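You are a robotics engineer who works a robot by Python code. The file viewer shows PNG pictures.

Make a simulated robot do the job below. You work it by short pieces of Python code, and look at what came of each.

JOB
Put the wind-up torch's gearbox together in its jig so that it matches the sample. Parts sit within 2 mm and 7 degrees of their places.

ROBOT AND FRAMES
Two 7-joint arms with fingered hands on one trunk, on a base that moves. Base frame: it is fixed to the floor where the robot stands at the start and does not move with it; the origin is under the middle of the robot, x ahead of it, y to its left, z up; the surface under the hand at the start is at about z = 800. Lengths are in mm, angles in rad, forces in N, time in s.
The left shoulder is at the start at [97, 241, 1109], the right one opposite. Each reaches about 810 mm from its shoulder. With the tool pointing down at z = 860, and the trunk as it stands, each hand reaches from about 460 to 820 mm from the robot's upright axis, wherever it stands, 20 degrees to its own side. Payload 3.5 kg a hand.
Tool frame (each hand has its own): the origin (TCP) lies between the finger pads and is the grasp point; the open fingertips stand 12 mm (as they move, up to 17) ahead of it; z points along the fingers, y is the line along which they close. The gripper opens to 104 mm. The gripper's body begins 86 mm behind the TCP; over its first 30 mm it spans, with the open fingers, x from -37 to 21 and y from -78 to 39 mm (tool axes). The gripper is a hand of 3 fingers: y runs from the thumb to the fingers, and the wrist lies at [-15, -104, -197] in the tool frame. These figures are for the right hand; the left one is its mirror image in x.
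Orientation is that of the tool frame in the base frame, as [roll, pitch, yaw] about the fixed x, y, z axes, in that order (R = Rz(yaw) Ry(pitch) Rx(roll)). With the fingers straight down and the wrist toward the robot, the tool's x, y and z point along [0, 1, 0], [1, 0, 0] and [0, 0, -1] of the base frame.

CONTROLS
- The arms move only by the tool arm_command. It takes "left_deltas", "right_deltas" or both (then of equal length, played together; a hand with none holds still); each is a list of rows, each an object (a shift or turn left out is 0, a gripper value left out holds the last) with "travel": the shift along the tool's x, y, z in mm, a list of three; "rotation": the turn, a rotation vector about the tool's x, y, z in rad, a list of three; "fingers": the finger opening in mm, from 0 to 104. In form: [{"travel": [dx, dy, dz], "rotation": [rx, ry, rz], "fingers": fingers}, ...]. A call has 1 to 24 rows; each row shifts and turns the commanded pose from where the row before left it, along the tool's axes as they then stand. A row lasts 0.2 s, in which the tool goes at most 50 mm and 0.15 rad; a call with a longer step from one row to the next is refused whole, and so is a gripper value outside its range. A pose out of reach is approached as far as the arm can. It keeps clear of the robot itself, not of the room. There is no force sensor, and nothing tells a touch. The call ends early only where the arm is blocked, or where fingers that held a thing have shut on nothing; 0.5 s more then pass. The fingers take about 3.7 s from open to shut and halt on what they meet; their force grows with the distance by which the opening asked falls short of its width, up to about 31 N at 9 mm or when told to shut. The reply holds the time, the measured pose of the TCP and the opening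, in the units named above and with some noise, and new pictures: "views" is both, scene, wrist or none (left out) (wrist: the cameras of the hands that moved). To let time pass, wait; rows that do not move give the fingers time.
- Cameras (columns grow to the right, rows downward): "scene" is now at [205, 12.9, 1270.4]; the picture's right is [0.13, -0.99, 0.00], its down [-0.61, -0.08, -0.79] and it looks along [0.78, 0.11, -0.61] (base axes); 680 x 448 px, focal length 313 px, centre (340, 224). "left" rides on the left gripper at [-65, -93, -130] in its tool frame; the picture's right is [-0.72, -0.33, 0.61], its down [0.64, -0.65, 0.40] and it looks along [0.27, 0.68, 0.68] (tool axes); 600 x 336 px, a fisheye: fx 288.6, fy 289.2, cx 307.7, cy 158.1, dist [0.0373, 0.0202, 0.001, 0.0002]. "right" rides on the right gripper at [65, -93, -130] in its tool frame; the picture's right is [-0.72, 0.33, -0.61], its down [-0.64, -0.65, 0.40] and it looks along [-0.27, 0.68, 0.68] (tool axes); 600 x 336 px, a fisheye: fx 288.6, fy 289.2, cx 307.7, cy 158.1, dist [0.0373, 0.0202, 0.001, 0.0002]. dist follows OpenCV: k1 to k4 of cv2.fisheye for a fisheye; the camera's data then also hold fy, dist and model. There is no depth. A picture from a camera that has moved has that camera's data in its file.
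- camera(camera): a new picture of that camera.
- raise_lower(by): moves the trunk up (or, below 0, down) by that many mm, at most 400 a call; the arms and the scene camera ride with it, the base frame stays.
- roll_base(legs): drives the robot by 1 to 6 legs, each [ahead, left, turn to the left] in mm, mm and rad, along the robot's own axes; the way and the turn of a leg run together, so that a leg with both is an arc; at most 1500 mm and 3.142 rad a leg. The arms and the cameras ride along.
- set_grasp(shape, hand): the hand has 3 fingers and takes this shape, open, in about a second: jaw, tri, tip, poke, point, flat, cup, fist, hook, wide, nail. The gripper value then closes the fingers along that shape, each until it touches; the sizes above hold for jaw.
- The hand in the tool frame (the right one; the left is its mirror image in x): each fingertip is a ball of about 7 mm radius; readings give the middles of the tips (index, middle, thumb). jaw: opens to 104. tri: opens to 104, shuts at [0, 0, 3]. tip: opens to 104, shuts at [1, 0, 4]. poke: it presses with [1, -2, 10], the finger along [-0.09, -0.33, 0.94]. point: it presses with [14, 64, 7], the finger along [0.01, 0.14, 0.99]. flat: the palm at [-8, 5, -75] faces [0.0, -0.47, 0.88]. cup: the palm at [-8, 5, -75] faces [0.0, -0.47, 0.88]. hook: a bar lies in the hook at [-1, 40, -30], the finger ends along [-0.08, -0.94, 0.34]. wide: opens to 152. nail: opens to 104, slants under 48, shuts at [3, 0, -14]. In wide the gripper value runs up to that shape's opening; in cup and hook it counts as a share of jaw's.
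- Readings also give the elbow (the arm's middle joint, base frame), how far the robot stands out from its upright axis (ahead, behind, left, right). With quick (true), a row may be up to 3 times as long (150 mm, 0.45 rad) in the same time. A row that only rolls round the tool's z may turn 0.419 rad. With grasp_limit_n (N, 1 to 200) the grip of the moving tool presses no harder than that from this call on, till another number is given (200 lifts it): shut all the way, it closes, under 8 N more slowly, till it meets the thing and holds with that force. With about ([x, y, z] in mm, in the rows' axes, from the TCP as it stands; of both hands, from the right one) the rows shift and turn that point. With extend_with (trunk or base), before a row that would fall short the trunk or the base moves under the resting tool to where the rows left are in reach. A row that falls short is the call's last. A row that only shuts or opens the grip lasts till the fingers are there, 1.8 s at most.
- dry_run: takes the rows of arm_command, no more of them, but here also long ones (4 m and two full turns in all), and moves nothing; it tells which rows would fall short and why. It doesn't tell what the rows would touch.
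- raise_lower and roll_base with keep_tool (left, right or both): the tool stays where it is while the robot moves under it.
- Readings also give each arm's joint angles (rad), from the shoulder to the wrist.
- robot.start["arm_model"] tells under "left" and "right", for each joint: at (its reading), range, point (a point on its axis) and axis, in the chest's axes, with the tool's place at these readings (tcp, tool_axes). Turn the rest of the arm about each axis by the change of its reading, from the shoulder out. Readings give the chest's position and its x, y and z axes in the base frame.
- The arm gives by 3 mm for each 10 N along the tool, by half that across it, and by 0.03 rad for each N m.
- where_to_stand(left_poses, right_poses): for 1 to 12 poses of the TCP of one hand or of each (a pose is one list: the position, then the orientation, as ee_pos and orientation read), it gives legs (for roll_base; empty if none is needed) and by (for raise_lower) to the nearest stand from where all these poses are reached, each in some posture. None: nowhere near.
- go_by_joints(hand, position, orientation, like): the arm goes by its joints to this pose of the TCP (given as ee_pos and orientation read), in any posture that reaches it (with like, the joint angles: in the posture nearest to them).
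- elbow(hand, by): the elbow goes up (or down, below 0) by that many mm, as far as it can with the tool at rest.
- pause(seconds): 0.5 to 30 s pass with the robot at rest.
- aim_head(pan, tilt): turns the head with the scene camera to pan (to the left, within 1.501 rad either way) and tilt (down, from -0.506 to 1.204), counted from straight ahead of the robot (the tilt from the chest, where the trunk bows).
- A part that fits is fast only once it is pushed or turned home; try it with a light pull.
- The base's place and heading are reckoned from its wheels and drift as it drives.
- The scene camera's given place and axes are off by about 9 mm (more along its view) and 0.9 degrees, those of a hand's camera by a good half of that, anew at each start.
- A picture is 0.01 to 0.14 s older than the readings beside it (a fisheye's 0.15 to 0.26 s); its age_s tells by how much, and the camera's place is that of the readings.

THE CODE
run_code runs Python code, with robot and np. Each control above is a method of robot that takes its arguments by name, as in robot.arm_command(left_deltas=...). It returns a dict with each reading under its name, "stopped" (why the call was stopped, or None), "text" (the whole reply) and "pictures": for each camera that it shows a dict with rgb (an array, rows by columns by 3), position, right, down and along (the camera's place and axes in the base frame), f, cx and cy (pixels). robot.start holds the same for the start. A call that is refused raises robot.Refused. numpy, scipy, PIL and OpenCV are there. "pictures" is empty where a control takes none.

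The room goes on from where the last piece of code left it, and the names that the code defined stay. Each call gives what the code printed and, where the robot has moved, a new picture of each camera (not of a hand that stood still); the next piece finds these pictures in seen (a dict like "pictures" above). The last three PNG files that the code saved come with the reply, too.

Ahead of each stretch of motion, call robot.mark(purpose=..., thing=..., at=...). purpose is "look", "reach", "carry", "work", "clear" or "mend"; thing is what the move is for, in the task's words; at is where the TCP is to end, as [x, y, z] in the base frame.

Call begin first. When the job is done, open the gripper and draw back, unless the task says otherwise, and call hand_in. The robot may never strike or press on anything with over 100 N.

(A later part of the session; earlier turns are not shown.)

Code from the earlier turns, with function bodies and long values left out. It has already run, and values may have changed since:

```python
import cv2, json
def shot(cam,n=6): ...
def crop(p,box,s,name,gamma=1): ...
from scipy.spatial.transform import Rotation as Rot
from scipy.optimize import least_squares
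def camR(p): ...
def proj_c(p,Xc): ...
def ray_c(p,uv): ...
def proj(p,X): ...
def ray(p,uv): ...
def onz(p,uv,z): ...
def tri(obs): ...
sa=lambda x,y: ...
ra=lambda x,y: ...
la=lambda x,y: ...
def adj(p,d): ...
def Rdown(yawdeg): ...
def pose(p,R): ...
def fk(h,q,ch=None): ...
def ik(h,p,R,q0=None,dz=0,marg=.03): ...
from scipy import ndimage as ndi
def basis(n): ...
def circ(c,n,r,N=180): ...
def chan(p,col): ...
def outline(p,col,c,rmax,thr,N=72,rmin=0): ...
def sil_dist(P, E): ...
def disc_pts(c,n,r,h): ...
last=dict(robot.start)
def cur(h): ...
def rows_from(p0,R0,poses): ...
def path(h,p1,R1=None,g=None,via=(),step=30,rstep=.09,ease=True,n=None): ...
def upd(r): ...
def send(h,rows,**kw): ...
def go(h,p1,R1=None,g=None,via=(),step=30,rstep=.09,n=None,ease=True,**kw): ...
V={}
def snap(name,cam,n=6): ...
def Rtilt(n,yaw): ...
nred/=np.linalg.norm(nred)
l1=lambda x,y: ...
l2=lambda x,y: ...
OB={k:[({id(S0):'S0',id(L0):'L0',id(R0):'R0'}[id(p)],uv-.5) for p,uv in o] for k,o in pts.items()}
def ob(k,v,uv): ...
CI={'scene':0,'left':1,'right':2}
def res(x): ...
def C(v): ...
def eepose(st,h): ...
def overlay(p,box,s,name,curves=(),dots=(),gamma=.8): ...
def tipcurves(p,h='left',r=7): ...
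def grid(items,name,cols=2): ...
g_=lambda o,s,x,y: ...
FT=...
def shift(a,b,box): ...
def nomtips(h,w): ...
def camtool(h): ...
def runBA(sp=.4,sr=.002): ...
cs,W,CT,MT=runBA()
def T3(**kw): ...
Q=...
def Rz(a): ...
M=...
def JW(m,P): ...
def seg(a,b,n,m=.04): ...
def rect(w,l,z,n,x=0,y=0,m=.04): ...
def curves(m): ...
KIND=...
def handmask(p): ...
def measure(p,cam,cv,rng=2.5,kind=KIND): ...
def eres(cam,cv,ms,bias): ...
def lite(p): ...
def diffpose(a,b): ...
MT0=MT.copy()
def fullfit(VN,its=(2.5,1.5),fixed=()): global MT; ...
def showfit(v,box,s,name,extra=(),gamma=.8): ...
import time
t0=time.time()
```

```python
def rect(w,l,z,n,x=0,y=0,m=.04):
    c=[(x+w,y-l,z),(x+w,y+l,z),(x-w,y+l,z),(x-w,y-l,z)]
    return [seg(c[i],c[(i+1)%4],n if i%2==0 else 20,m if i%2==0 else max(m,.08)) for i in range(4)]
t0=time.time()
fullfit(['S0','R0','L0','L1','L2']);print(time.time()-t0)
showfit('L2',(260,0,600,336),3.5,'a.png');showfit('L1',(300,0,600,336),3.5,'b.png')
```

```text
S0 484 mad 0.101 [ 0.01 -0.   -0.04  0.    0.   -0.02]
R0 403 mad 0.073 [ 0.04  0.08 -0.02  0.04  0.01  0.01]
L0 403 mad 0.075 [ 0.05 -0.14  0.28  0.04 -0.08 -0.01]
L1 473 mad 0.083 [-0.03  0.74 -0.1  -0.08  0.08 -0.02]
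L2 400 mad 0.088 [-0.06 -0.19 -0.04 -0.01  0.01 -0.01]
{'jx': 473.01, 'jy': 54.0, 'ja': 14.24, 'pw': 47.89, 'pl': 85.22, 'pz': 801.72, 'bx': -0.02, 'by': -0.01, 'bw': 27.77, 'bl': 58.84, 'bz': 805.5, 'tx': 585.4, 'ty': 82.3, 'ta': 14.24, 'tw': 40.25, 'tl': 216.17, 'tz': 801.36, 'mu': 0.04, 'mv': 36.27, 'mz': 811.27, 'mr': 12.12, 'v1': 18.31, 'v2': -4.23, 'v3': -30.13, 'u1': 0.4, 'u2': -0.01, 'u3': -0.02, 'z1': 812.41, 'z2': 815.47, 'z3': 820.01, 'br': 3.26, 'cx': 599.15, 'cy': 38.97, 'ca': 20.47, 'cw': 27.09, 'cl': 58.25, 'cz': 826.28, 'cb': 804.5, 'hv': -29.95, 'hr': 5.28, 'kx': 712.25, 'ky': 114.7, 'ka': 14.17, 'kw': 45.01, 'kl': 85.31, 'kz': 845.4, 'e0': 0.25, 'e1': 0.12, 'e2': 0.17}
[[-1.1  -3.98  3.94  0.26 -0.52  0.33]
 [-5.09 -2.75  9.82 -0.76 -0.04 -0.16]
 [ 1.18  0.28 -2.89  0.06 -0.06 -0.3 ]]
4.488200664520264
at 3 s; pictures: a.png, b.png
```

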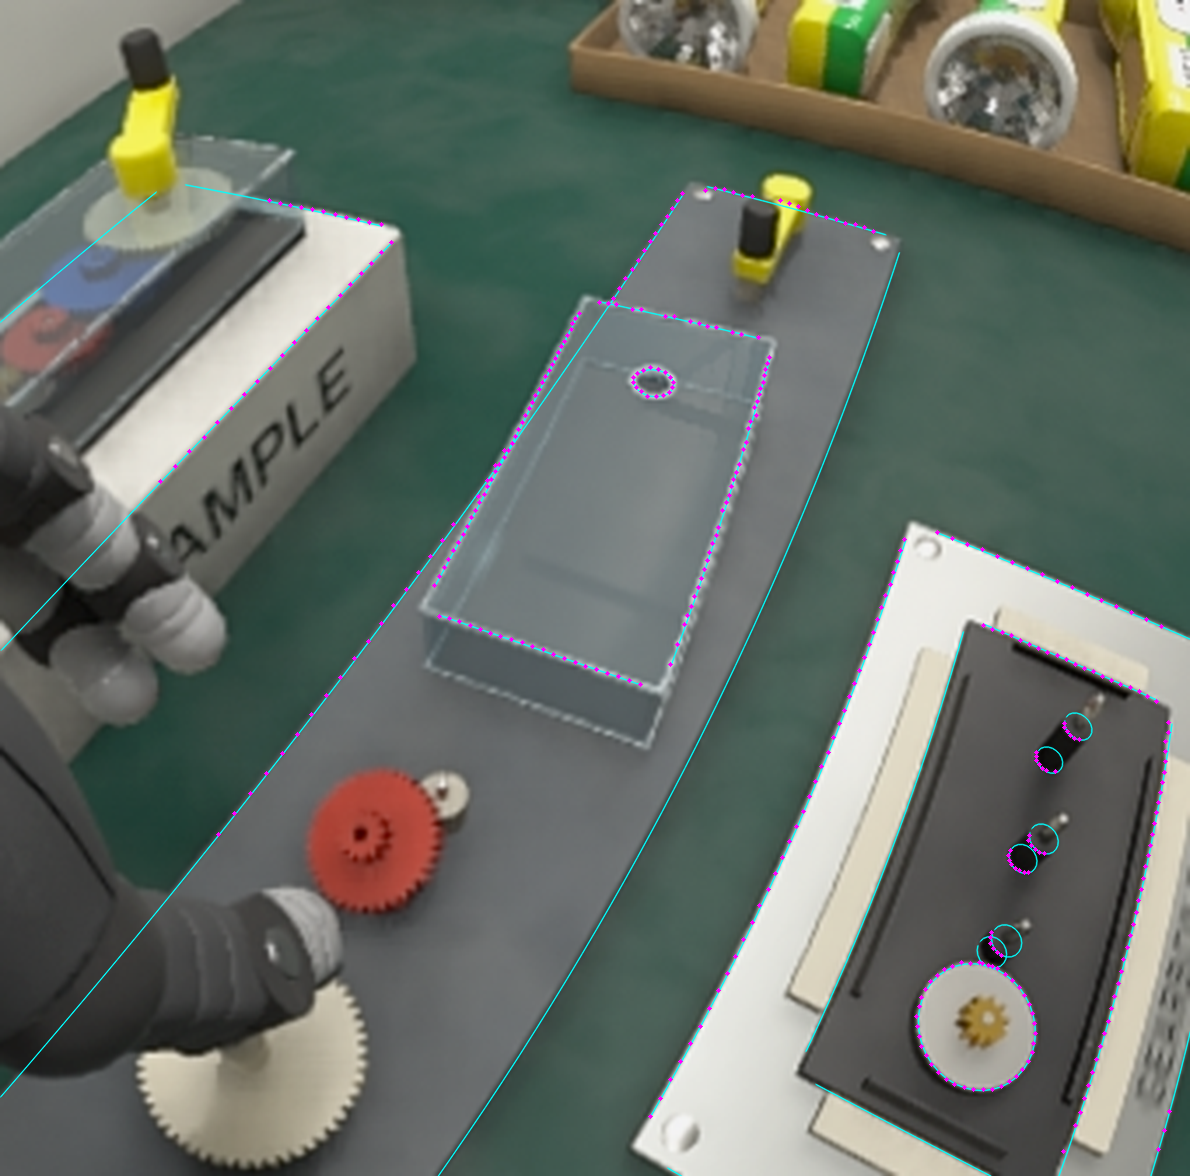

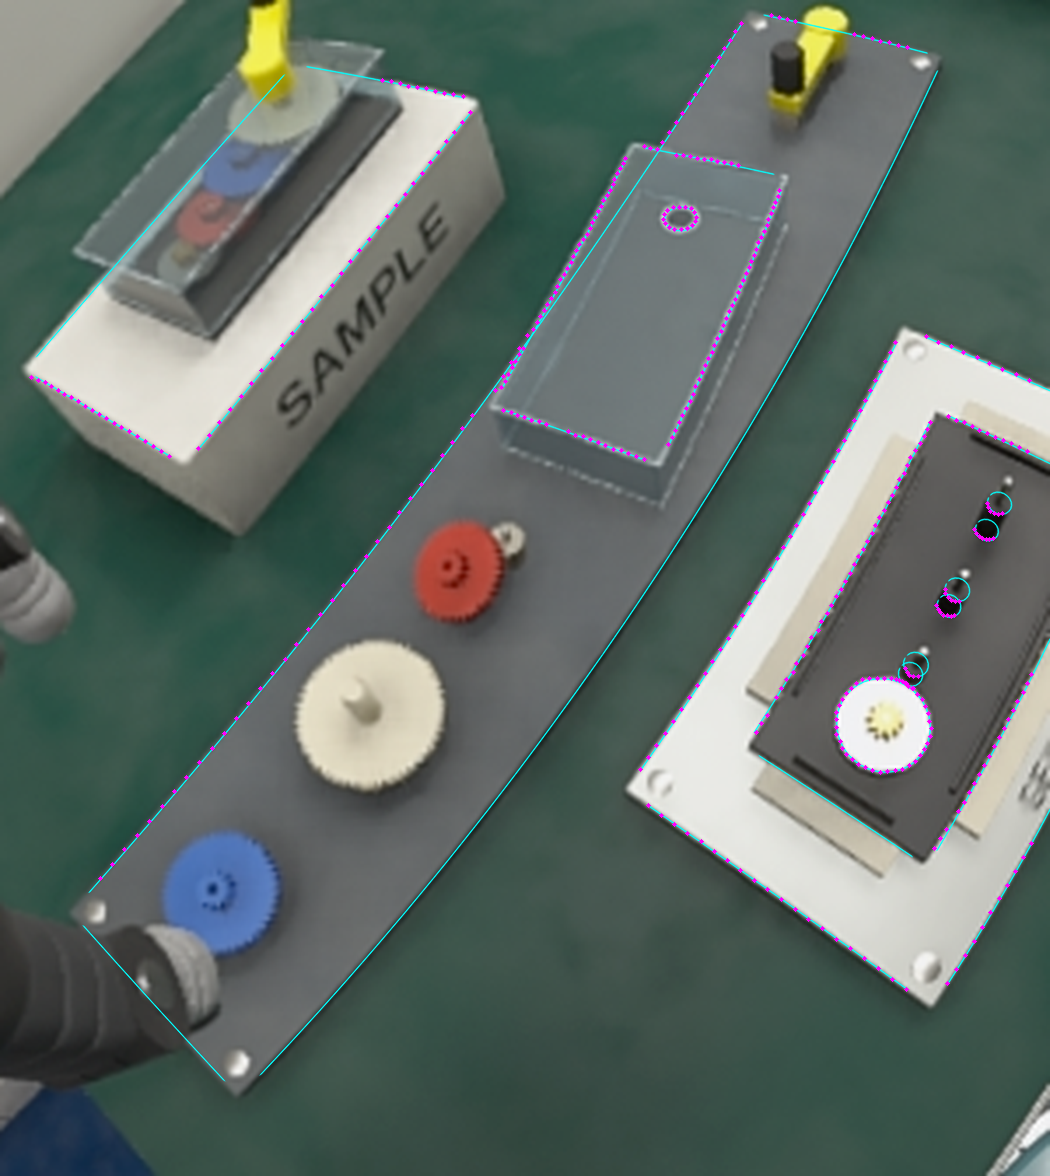

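```python
def setCT(h):
    q=adj(lite(camtool(h)),MT[CI[h]]);p0=q['position'].copy()
    def f(x):
        q['position']=p0+x
        return np.concatenate([(proj(q,nomtips(h,V[v]['state'][h+'_gripper_width']))-uv).ravel() for v,hh,uv in FT if V[v]['cam']==h]+[x/1.5])
    s=least_squares(f,np.zeros(3));f(s.x);CT[h]=q;print(h,p0,s.x,np.std(s.fun))
setCT('left');setCT('right')
FV=['S0','R0','L0','L1','L2']
for k in OB:
    W[k]=tri([(cs[v],uv) for v,uv in OB[k] if v in FV])[0]
print({k:W[k] for k in('red','blue','cream','redstand','pin1','pin2','pin3','mot','crankhub','knob','shub','sknob')})
def JL(X): return (np.array(X)-[M['jx'],M['jy'],0])@Rz(M['ja'])
print([JL(W['pin'+i]) for i in '123'])
def sil_edges(v,col,P,rng=3,N=72,frac=.5):
    p=V[v];q=proj(cs[v],P);c=q.mean(0);hull=cv2.convexHull(q.astype(np.float32))[:,0].astype(float);im=chan(p,col);mk=handmask(p)
    ang=np.arctan2(*(hull-c).T[::-1]);rad=np.linalg.norm(hull-c,axis=1);o=np.argsort(ang);out=[]
    for t in np.linspace(-np.pi,np.pi,N,endpoint=False):
        r0=np.interp(t,ang[o],rad[o],period=2*np.pi);r=np.arange(r0-rng,r0+rng,.1);X=c+np.outer(r,[np.cos(t),np.sin(t)])
        if X.min()<0 or X[:,0].max()>im.shape[1]-1 or X[:,1].max()>im.shape[0]-1 or mk[int(X[len(r)//2,1]),int(X[len(r)//2,0])]: continue
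        w=ndi.map_coordinates(im,X.T[::-1],order=1);hi=w[:15].max();lo=w[-5:].mean()
        if hi-lo<25: continue
        thr=lo+frac*(hi-lo);i=np.where((w[:-1]>thr)&(w[1:]<=thr))[0]
        if len(i): out.append((X[i[-1]]+X[i[-1]+1])/2)
    return np.array(out)
G={}
for nm,col,vs,X,n0,r0 in (('red','red',FV,W['red']-nred*6,nred/nred[2],14.8),('blue','blue',['S0','L0','L1'],W['blue']-[0,0,5.5],[0,0],17.8),('cream','yel',['S0','L0','L1','L2'],W['cream']-[0,0,17],[0,0],21)):
    x=np.r_[X,n0[0],n0[1],r0,3.,6 if nm!='cream' else 17]
    for it in range(2):
        Es={v:sil_edges(v,col if nm!='cream' else 'lum',disc_pts(x[:3],[x[3],x[4],1],x[5],x[6])) for v in vs}
        def f(x):
            n=np.array([x[3],x[4],1]);n/=np.linalg.norm(n)
            return np.concatenate([sil_dist(proj(cs[v],disc_pts(x[:3],n,x[5],x[6])),E) for v,E in Es.items()]+[3*(proj(cs[v],x[:3]+n*x[7])[0]-uv) for v,uv in OB[nm] if v in FV]+[[(x[6]-3)/2]])
        s=least_squares(f,x,loss='soft_l1',f_scale=.3);x=s.x
    print(nm,x,np.std(s.fun),np.degrees(np.arctan(np.hypot(x[3],x[4]))),np.degrees(np.arctan2(x[4],x[3])));G[nm]=x
x=G['red'];nred=np.array([x[3],x[4],1]);nred/=np.linalg.norm(nred);cred=x[:3]
overlay(V['L2'],(335,205,410,275),14,'a.png',[proj(cs['L2'],circ(cred+nred*d,nred,r)) for d,r in((1.5,15.2),(-1.5,15.2),(x[7],5.6),(x[7],1.7))])
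overlay(V['R0'],(15,90,65,135),20,'b.png',[proj(cs['R0'],circ(cred+nred*d,nred,r)) for d,r in((1.5,15.2),(-1.5,15.2),(x[7],5.6),(x[7],1.7))])
```

```text
left [ -61.77  -82.91 -126.16] [-0.96 -0.33 -1.74] 0.7255331418235892
right [  63.49  -95.19 -133.83] [1.03 1.3  2.26] 0.7899037617155478
{'red': array([578.83, 145.14, 814.91]), 'blue': array([542.27, 253.33, 820.41]), 'cream': array([558.15, 189.75, 833.99]), 'redstand': array([574.09, 126.4 , 812.34]), 'pin1': array([468.76,  71.12, 820.2 ]), 'pin2': array([473.89,  50.01, 824.63]), 'pin3': array([480.41,  25.34, 831.51]), 'mot': array([464.06,  89.3 , 816.4 ]), 'crankhub': array([ 634.1 , -107.48,  821.2 ]), 'knob': array([624.22, -68.22, 835.1 ]), 'shub': array([725.55,  75.09, 890.53]), 'sknob': array([757.79,  49.12, 903.83])}
[array([  0.09,  17.65, 820.2 ]), array([ -0.14,  -4.08, 824.63]), array([  0.12, -29.59, 831.51])]
red [578.04 143.34 810.05   0.14   0.39  14.57   2.23   5.5 ] 0.21991585660936996 22.477749302688387 69.91539502962144
blue [542.19 253.5  815.27   0.04   0.    17.13   2.2    4.93] 0.10550505563030835 2.0529580590560017 4.013246362013242
cream [558.26 190.01 815.85   0.02  -0.    21.2    1.65  17.9 ] 0.30772583628274447 0.9454138668729027 -11.613443420491429
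at 3 s; pictures: a.png, b.png
```

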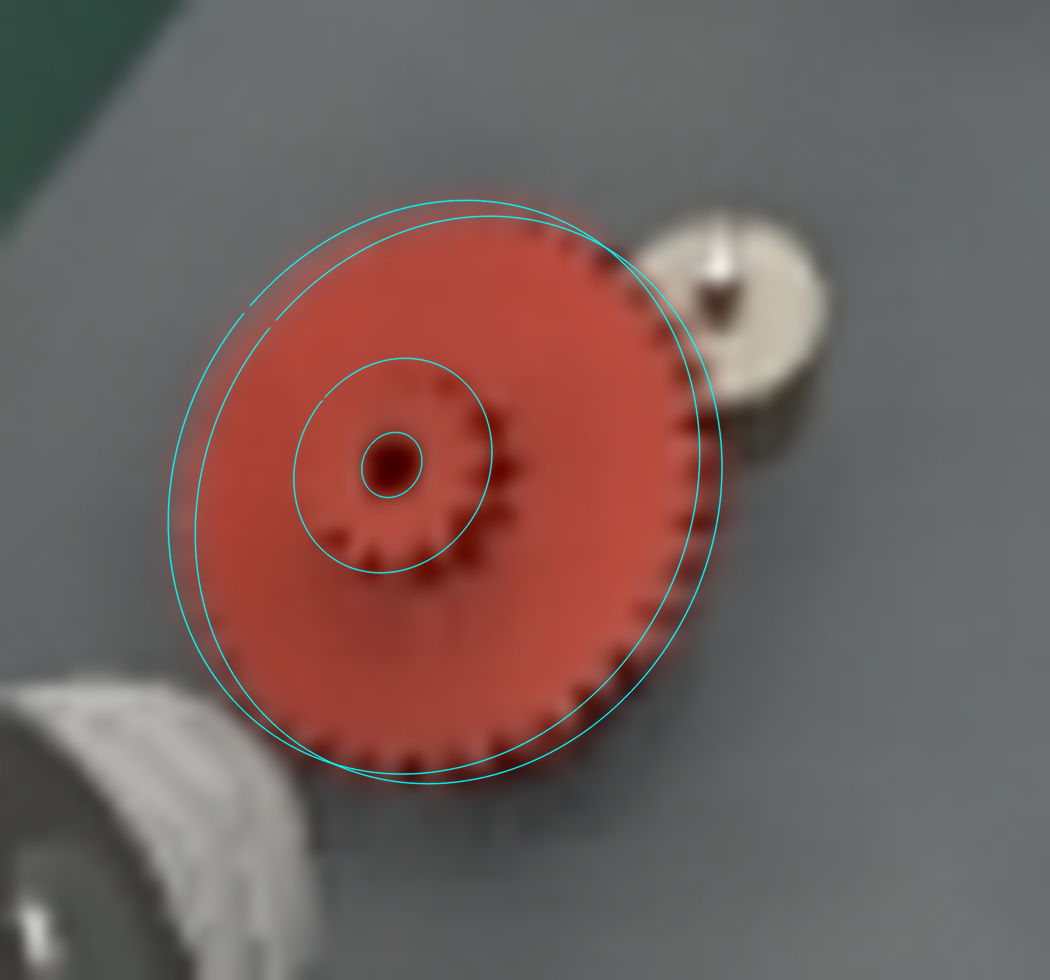

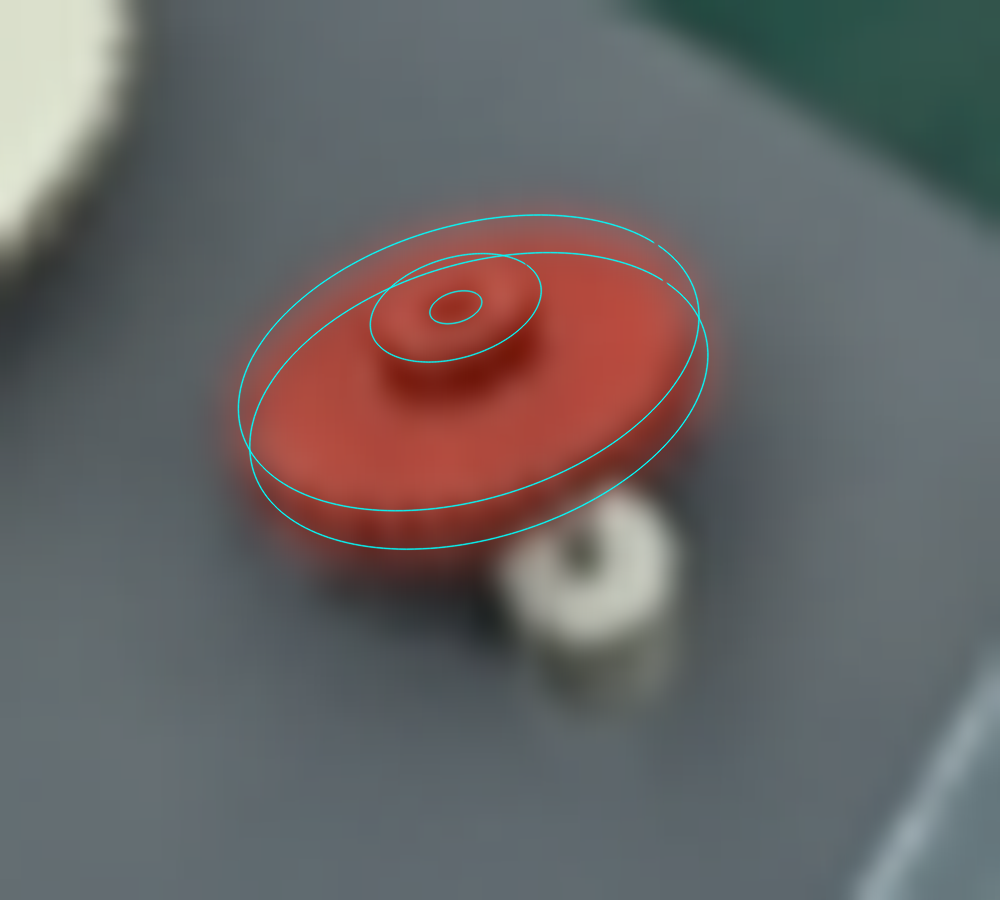

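```python
def track(v,its=(3.5,2,1.5),sp=.6,sr=.003,quiet=False):
    p=V[v];c=CI[p['cam']];b=adj(lite(p),MT[c]);x=np.zeros(6);cv=curves(M)
    for rng in its:
        ms=measure(p,adj(b,x),cv,rng)
        s=least_squares(lambda x:np.r_[eres(adj(b,x),cv,ms,M['e%d'%c])/.3,x/([sp]*3+[sr]*3)],x,x_scale=[1]*3+[.005]*3,loss='soft_l1' if rng>1.6 else 'cauchy');x=s.x
    cs[v]={**p,**adj(b,x)};p['ms']=ms
    if not quiet: print(v,'n',len(s.fun)-6,'mad %.3f'%(.3*np.median(abs(s.fun))),x*[1,1,1,57.3,57.3,57.3])
    return cs[v]
def vispose(v):
    h=V[v]['cam'];R=camR(cs[v])@camR(CT[h]).T;return cs[v]['position']-R@CT[h]['position'],R
def vgo(v,p1,R1=None,via=(),**kw):
    # move by the difference between the target and the pose measured in picture v
    h=V[v]['cam'];pv,Rv=vispose(v);p0,R0=cur(h);D=R0@Rv.T
    return go(h,p0+D@(np.array(p1)-pv),None if R1 is None else D@R1,via=[p0+D@(np.array(q)-pv) for q in via],**kw)
for v in('L0','L1','L2'):
    pv,Rv=vispose(v);t,R=eepose(V[v]['state'],'left');print(v,pv-t,np.degrees(Rot.from_matrix(Rv@R.T).as_rotvec()))
def nvec(tilt,az): t,a=np.radians([tilt,az]);return np.array([np.sin(t)*np.cos(a),np.sin(t)*np.sin(a),np.cos(t)])
nred=nvec(23,71);cred=np.array([578.04,143.34,809.8])
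Rg=Rtilt(nvec(19,69),66)
pg=cred-Rg@np.array([2.5,0.5,5.3])
for w in(40,29):
    T=pg+nomtips('left',w)@Rg.T;print(T,'above mid-plane',(T-cred)@nred,'to cream',np.linalg.norm(T[:,:2]-G['cream'][:2],axis=1))
robot.mark(purpose='reach',thing='red gear',at=[float(v) for v in pg])
vgo('L2',pg-Rg[:,2]*16,Rg,g=39,step=15)
snap('L3','left');track('L3');print(vispose('L3')[0]-(pg-Rg[:,2]*16))
showfit('L3',(260,100,480,336),5,'a.png',[circ(cred+nred*1.5,nred,15.2),circ(G['cream'][:3]+[0,0,1],[0,0,1],21.6)])
snap('R3','right');crop(V['R3'],(0,50,100,140),10,'b.png',.7)
snap('S3','scene');crop(V['S3'],(250,250,340,320),12,'c.png',.7)
```

```text
L0 [ 0.09  0.43 -2.28] [-0.03 -0.06 -0.02]
L1 [ 0.08  1.58 -1.66] [0.05 0.04 0.06]
L2 [ 0.65  0.07 -2.03] [-0.01  0.05 -0.02]
[[599.17 125.78 814.53]
 [605.9  140.28 808.72]
 [551.5  153.43 812.67]] above mid-plane [0.55 1.42 2.99] to cream [76.15 68.87 37.2 ]
[[594.14 128.01 814.43]
 [600.87 142.5  808.63]
 [556.52 151.18 812.66]] above mid-plane [0.65 1.52 2.79] to cream [71.64 63.82 38.87]
t 4.5 left [577.3, 146.8, 832.1] [3.121, 0.338, 1.146] w 39.3 stop None
L3 n 353 mad 0.105 [ 0.48 -0.43 -0.3  -0.03 -0.01 -0.13]
[ 0.09 -0.3  -0.55]
at 4 s; pictures: scene, left, a.png, b.png, c.png
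```

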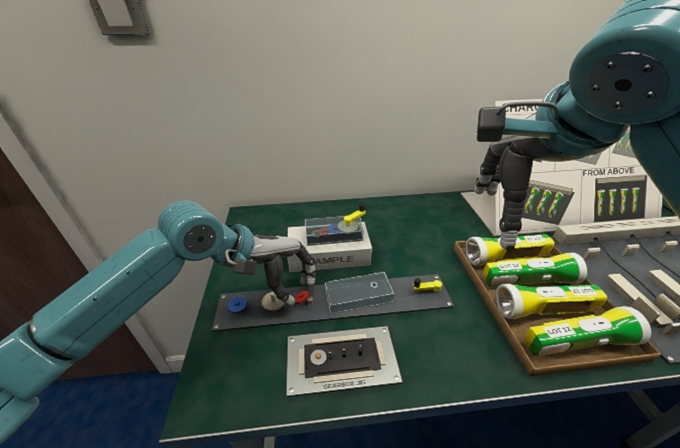

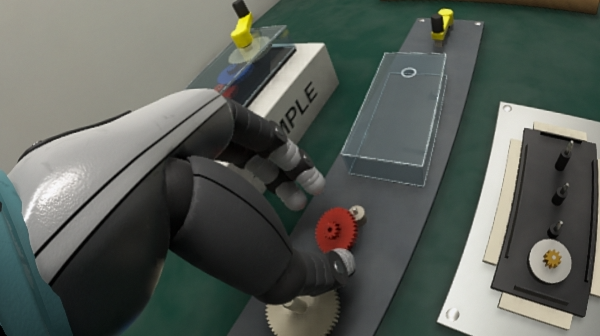

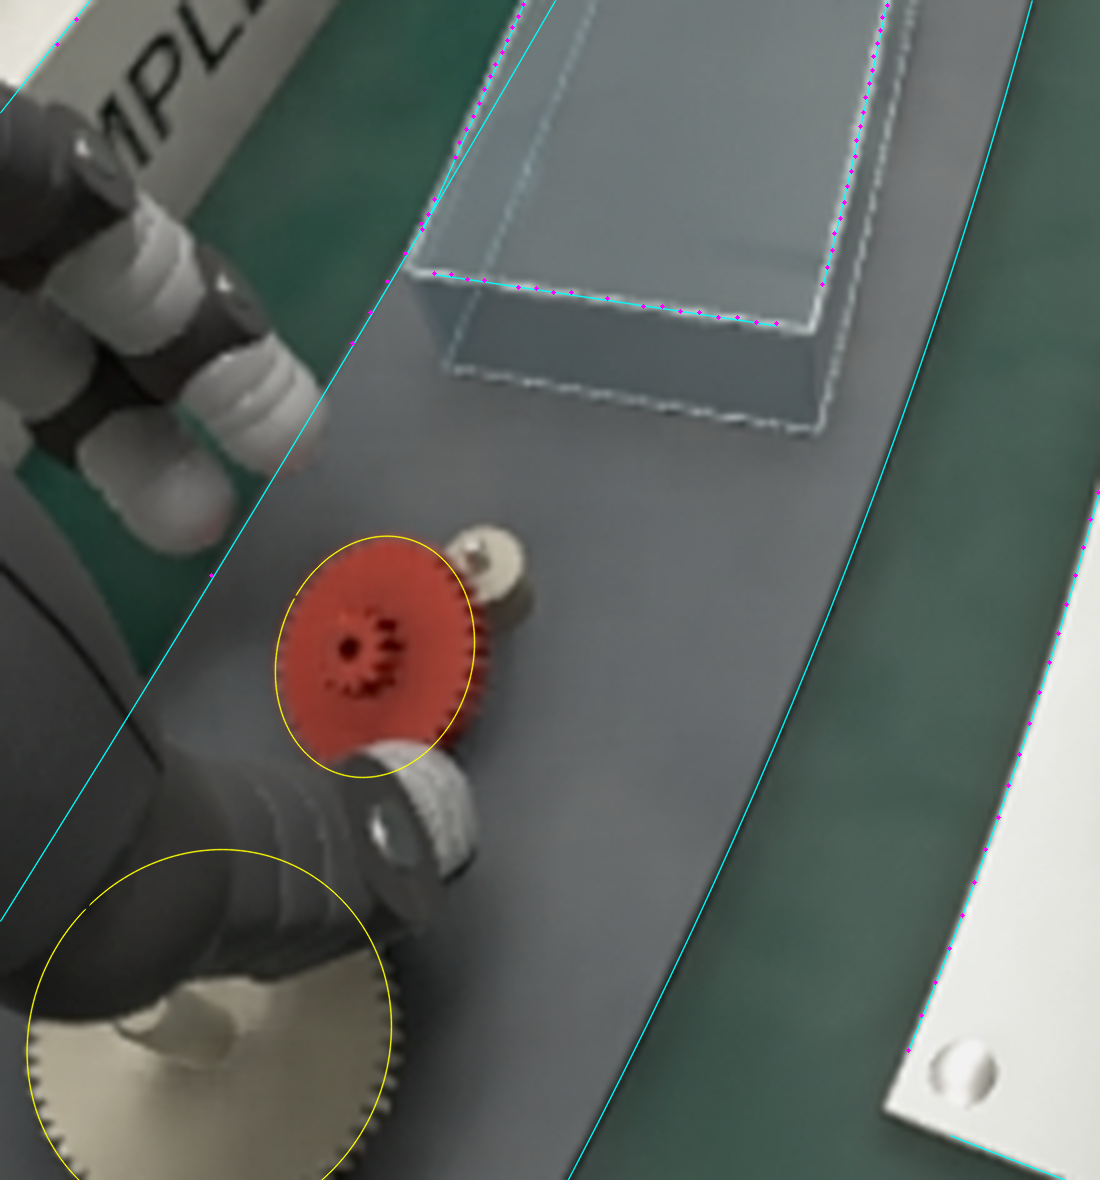

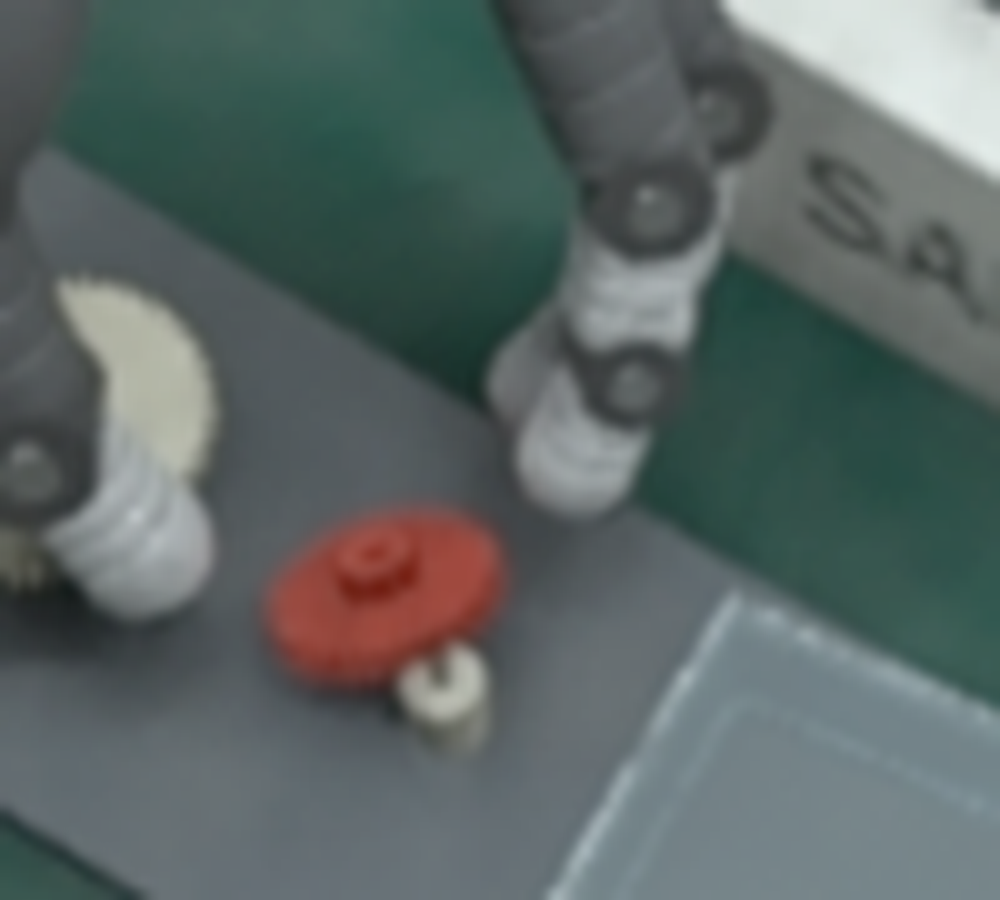

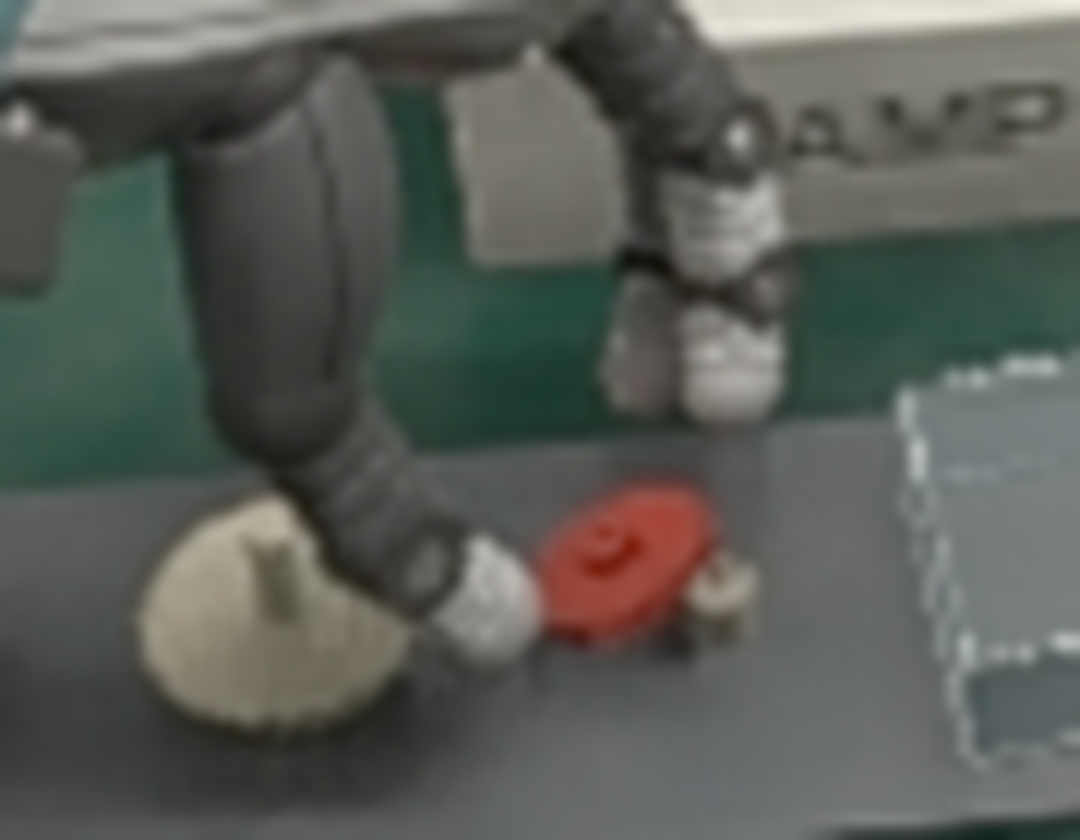

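```python
for v in('R3','S3'):V[v]['skip']=['boss'];track(v)
r3=lambda x,y:g_((0,50),10,x,y);s3=lambda x,y:g_((250,250),12,x,y);l3=lambda x,y:g_((260,100),5,x,y)
pv,Rv=vispose('L3');T=nomtips('left',39.3);print(last['left_fingertips'])
for nm,o in (('index',((575,462),(732,376),(272,420))),('thumb',((145,550),(483,610),(403,815))),('knuckle',((28,470),(425,570),(395,835))),('iknuck',((632,387),(768,290),(232,295)))):
    X,e=tri([(cs['R3'],r3(*o[0])),(cs['S3'],s3(*o[1])),(cs['L3'],l3(*o[2]))]);print(nm,X,e,Rv.T@(X-pv))
print(T)
def balls(v,pv,Rv,h='left',w=None):
    w=w or V[v]['state'][h+'_gripper_width']
    return [proj(cs[v],circ(X,X-cs[v]['position'],r)) for X,r in zip(pv+nomtips(h,w)@Rv.T,(7,7,7.8))]
overlay(V['R3'],(0,50,100,140),10,'b.png',balls('R3',pv,Rv));overlay(V['S3'],(250,250,340,320),12,'c.png',balls('S3',pv,Rv));overlay(V['L3'],(260,150,380,336),6,'a.png',balls('L3',pv,Rv))
```

```text
R3 n 390 mad 0.076 [-0.    0.08  0.    0.02  0.    0.01]
S3 n 457 mad 0.115 [-0.02  0.02 -0.02  0.01 -0.   -0.02]
[[-6.3, 26.9, 4.2], [11.1, 25.6, 4.1], [-0.3, -27.4, 3.7]]
index [601.25 130.38 828.75] [array([0.4, 0.3]), array([-0.5, -0.1]), array([ 0.5, -0.6])] [-5.75 27.09  4.12]
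thumb [553.81 157.44 826.81] [array([0.2, 0.6]), array([-0.3, -0.4]), array([0.4, 0.2])] [ -0.2  -27.27   3.09]
knuckle [543.99 160.97 848.19] [array([0.2, 1.2]), array([-0.3, -0.8]), array([0.3, 0.9])] [ -8.09 -37.26 -17.01]
iknuck [606.57 124.78 844.39] [array([0.3, 0.9]), array([-0.6, -0.5]), array([ 0.4, -0.2])] [-13.7   34.52  -9.51]
[[ -6.    26.65   3.7 ]
 [ 11.    26.85   4.  ]
 [  0.   -27.45   2.62]]
at 4 s; pictures: b.png, c.png, a.png
```

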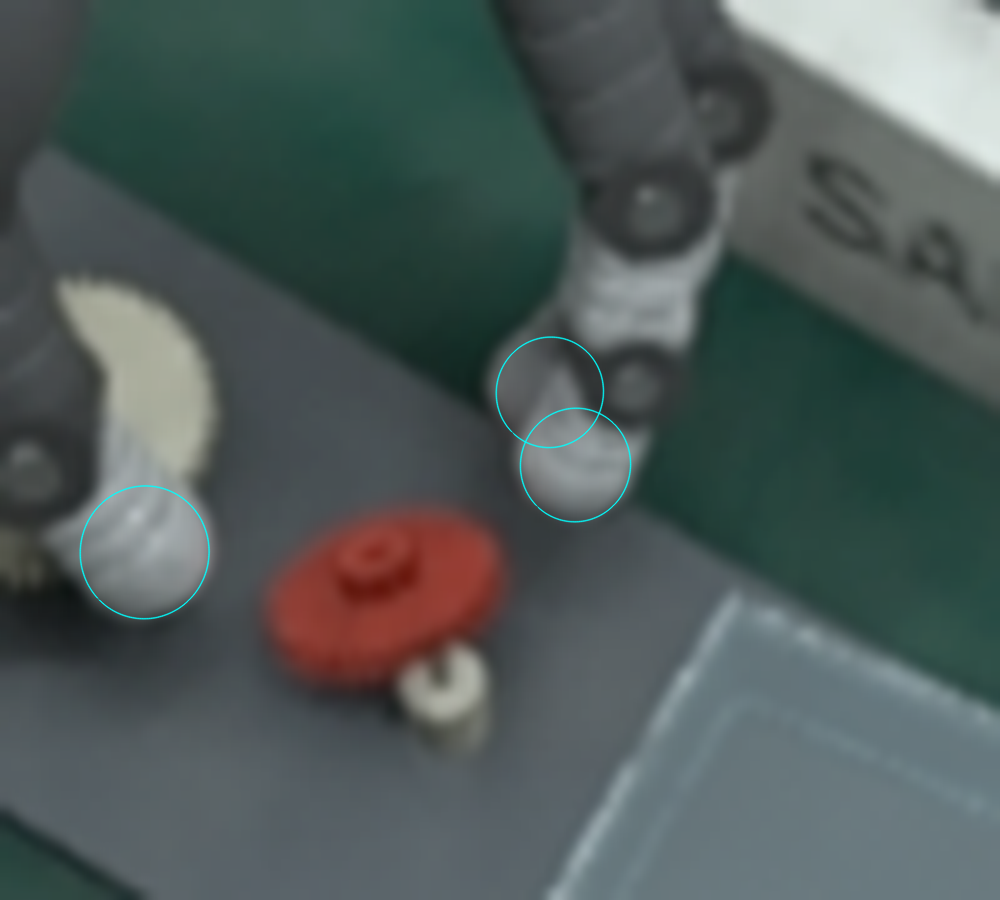

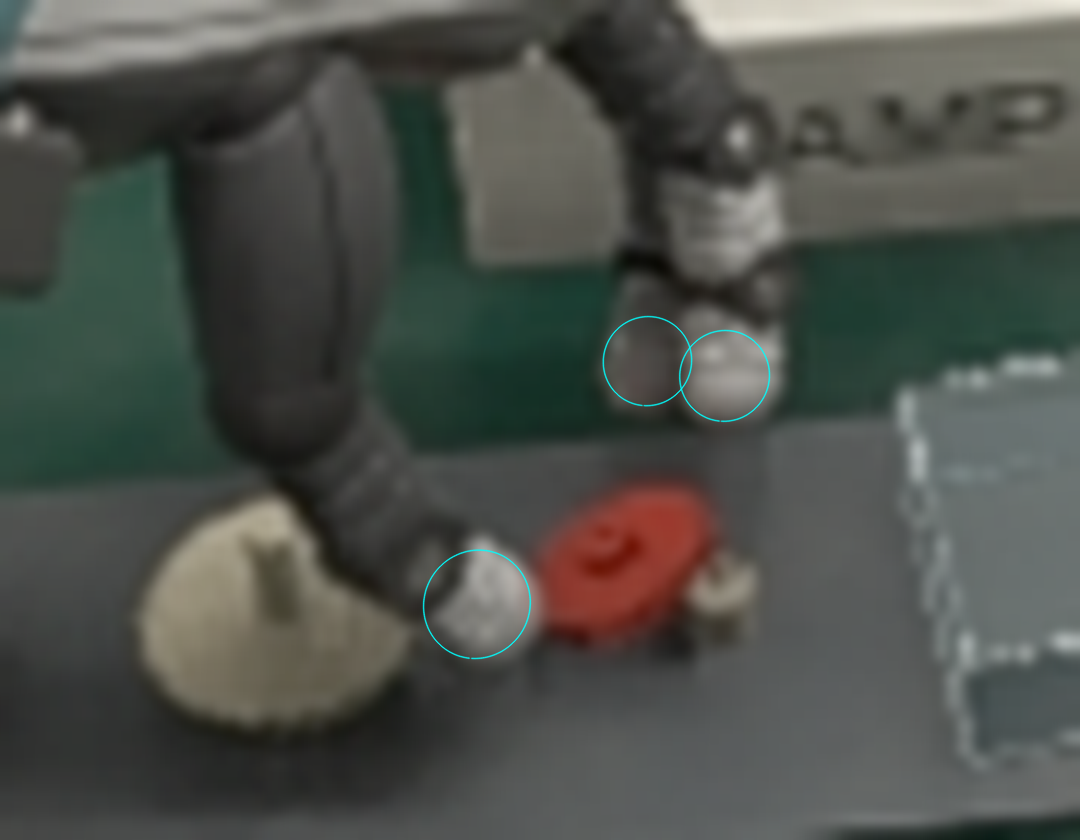

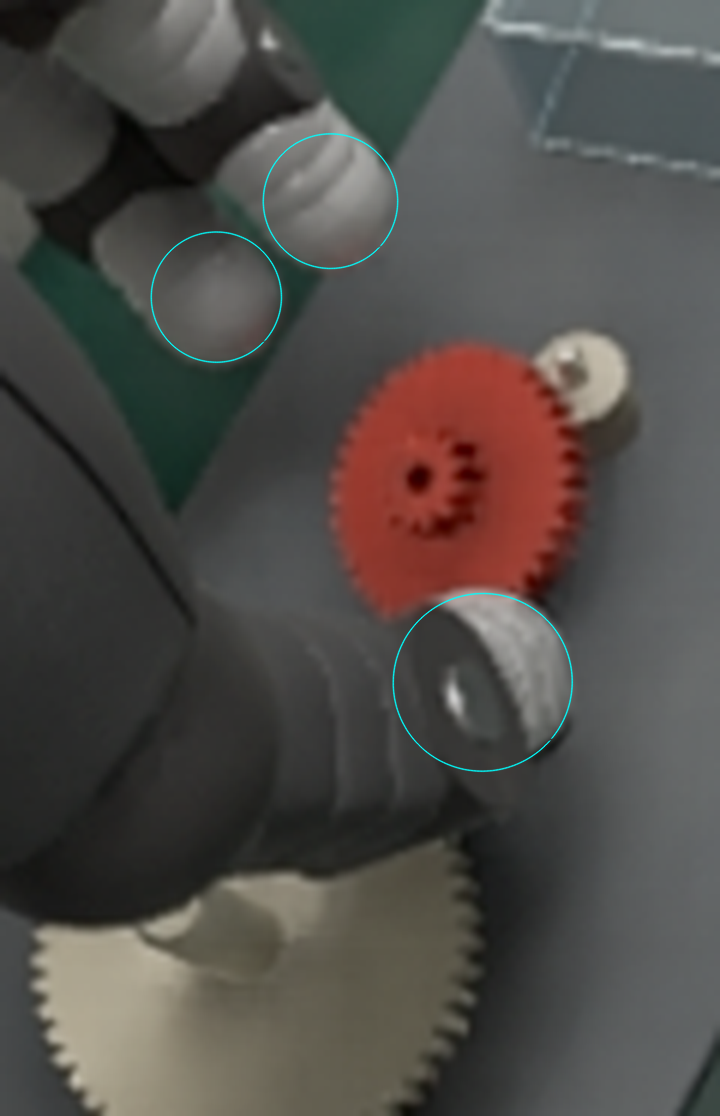

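```python
def nomtips(h,w):
    s=1 if h=='right' else -1
    return np.array([[6*s,w/2+7,3.8],[-11*s,w/2+7.1,4],[0,-w/2-7.8,3.2-1.2*(w/104)**2]])
Rg2=Rg@Rot.from_rotvec([-.018,0,0]).as_matrix();fc=np.array([2.5,21,4]);pg2=pg+Rg@fc-Rg2@fc+[0,0,.3]
T=pg2+nomtips('left',29)@Rg2.T;print(T,(T-cred)@nred)
vgo('L3',pg2,Rg2,step=6)
snap('L4','left');track('L4');pv,Rv=vispose('L4');T=pv+nomtips('left',29)@Rv.T;print(pv-pg2,T,(T-cred)@nred,Rv.T@(cred-pv))
snap('R4','right');V['R4']['skip']=['boss'];track('R4')
overlay(V['R4'],(0,50,100,140),10,'b.png',balls('R4',pv,Rv));overlay(V['L4'],(260,150,380,336),6,'a.png',[proj(cs['L4'],circ(cred+nred*1.5,nred,15.2))])
```

```text
[[594.13 127.98 814.65]
 [600.78 142.55 808.94]
 [556.38 150.83 811.86]] [0.83 1.8  1.91]
t 5.5 left [577.0, 143.0, 819.1] [3.098, 0.32, 1.151] w 39.4 stop None
L4 n 336 mad 0.102 [ 0.65 -0.27  1.64 -0.08  0.12  0.08]
[ 0.66 -0.2   1.1 ] [[594.84 127.84 815.71]
 [601.48 142.47 810.17]
 [557.04 150.6  812.9 ]] [1.85 3.   2.87] [ 2.81 -0.27  6.28]
R4 n 394 mad 0.075 [ 0.21  0.03 -0.24  0.04  0.01  0.01]
at 5 s; pictures: scene, left, b.png, a.png
```

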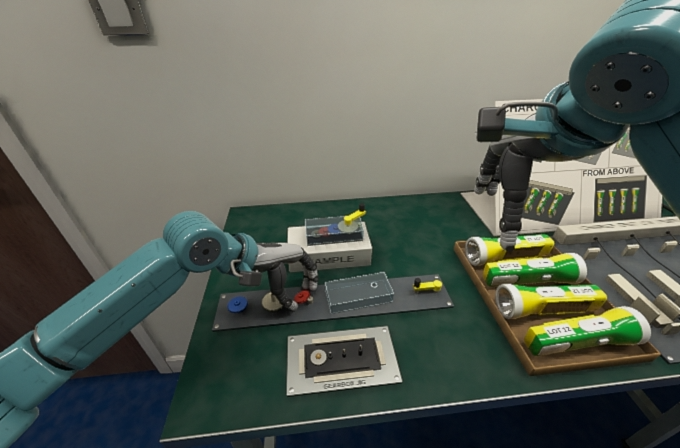

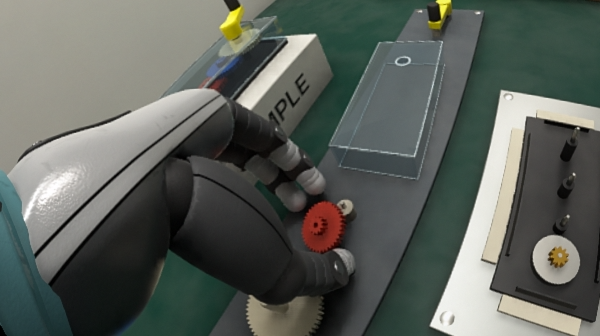

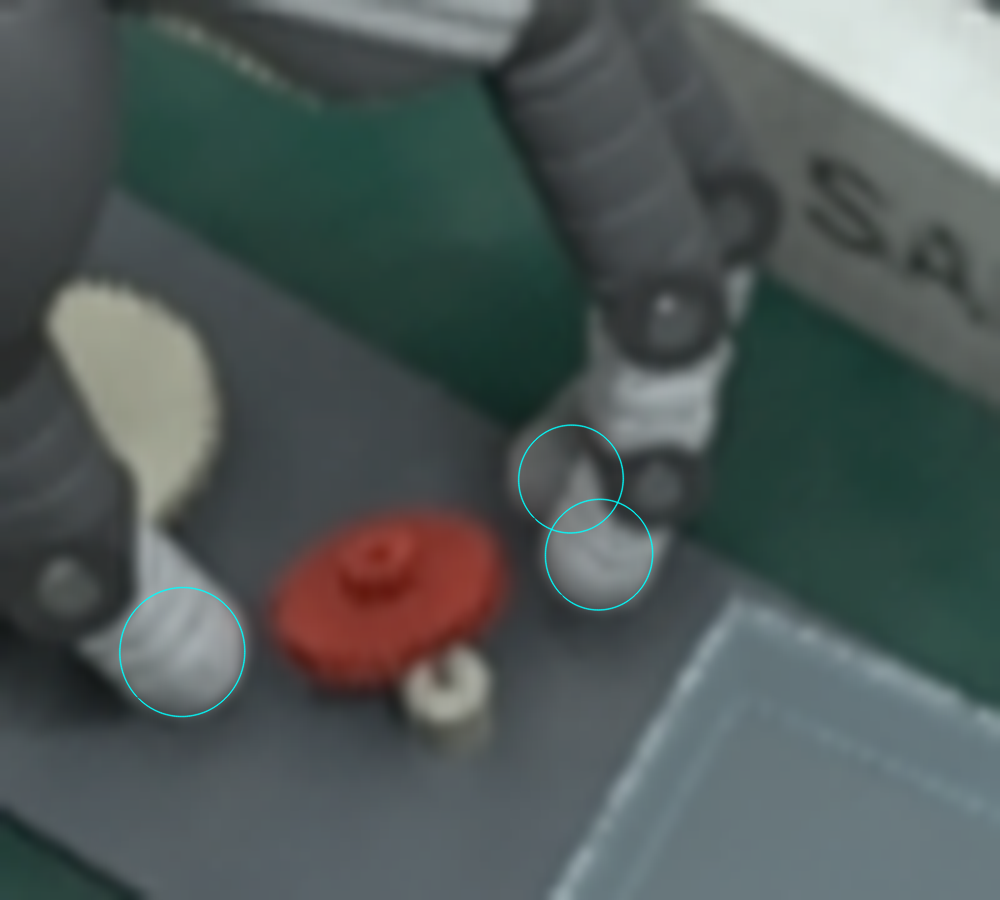

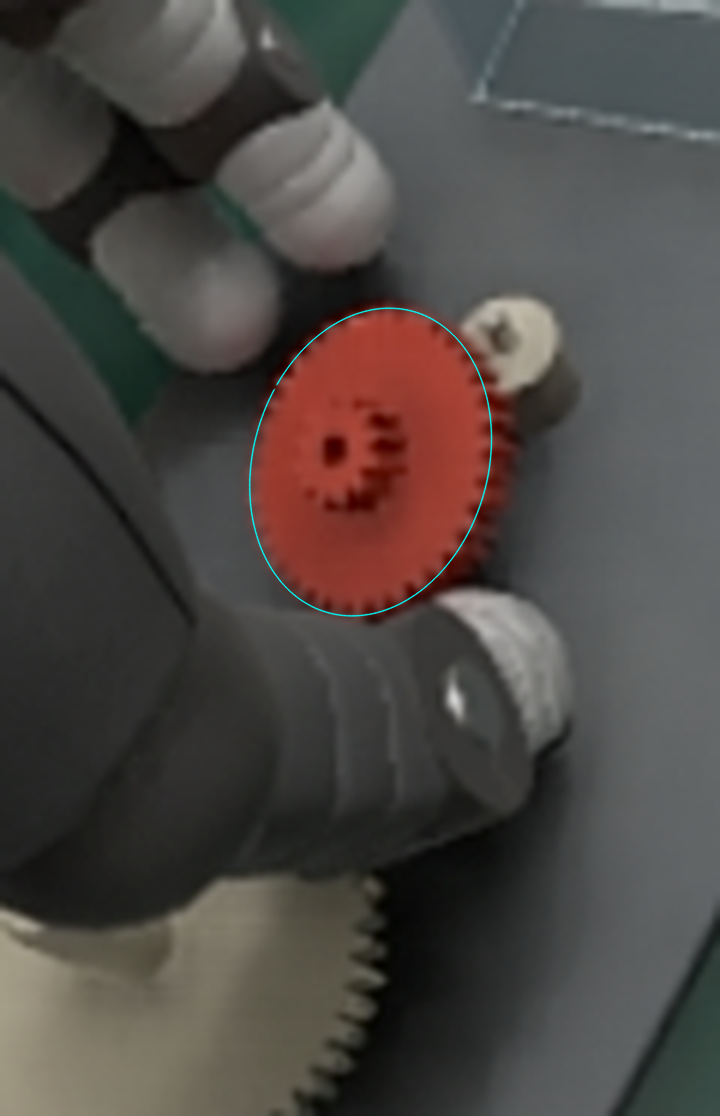

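```python
print(last['left_fingertips'])
fm=np.array([11,24,4.]);R3_=Rv@Rot.from_rotvec([-.022,.035,0]).as_matrix();p3=pv+Rv@fm-R3_@fm+[0,0,.6]
T=p3+nomtips('left',29)@R3_.T;print(T,(T-cred)@nred)
rows=rows_from(pv,Rv,[(p3,R3_,35)])+[{'fingers':0},{'fingers':0}]
r=send('left',rows,grasp_limit_n=7);print(r['left_fingertips'])
snap('L5','left');track('L5');pv,Rv=vispose('L5');print(pv,Rv.T@(cred-pv))
snap('R5','right');V['R5']['skip']=['boss'];track('R5')
overlay(V['R5'],(0,50,100,140),10,'b.png',[proj(cs['R5'],circ(cred+nred*1.5,nred,15.2))]);overlay(V['L5'],(270,170,370,290),9,'a.png',[proj(cs['L5'],circ(cred+nred*1.5,nred,15.2))])
```

```text
[[-6.3, 26.9, 4.2], [10.7, 25.3, 3.4], [-0.3, -27.4, 3.7]]
[[594.78 127.64 815.7 ]
 [601.48 142.46 810.72]
 [556.9  150.17 812.17]] [1.76 3.5  2.02]
t 7.3 left [577.3, 141.1, 820.6] [3.073, 0.287, 1.143] w 18.5 stop stopped in row 3 (left hand): the held thing left the tool; the commanded pose is now the measured one
[[-5.9, 14.3, 2.8], [10.4, 16.6, 3.0], [-1.0, -11.6, 2.8]]
L5 n 328 mad 0.108 [ 2.75  0.24  1.75 -0.04 -0.07  0.03]
[578.22 140.66 816.21] [ 4.09 -1.63  5.38]
R5 n 389 mad 0.072 [ 0.06  0.14 -0.17  0.05  0.01  0.01]
at 7 s; pictures: scene, left, b.png, a.png
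```

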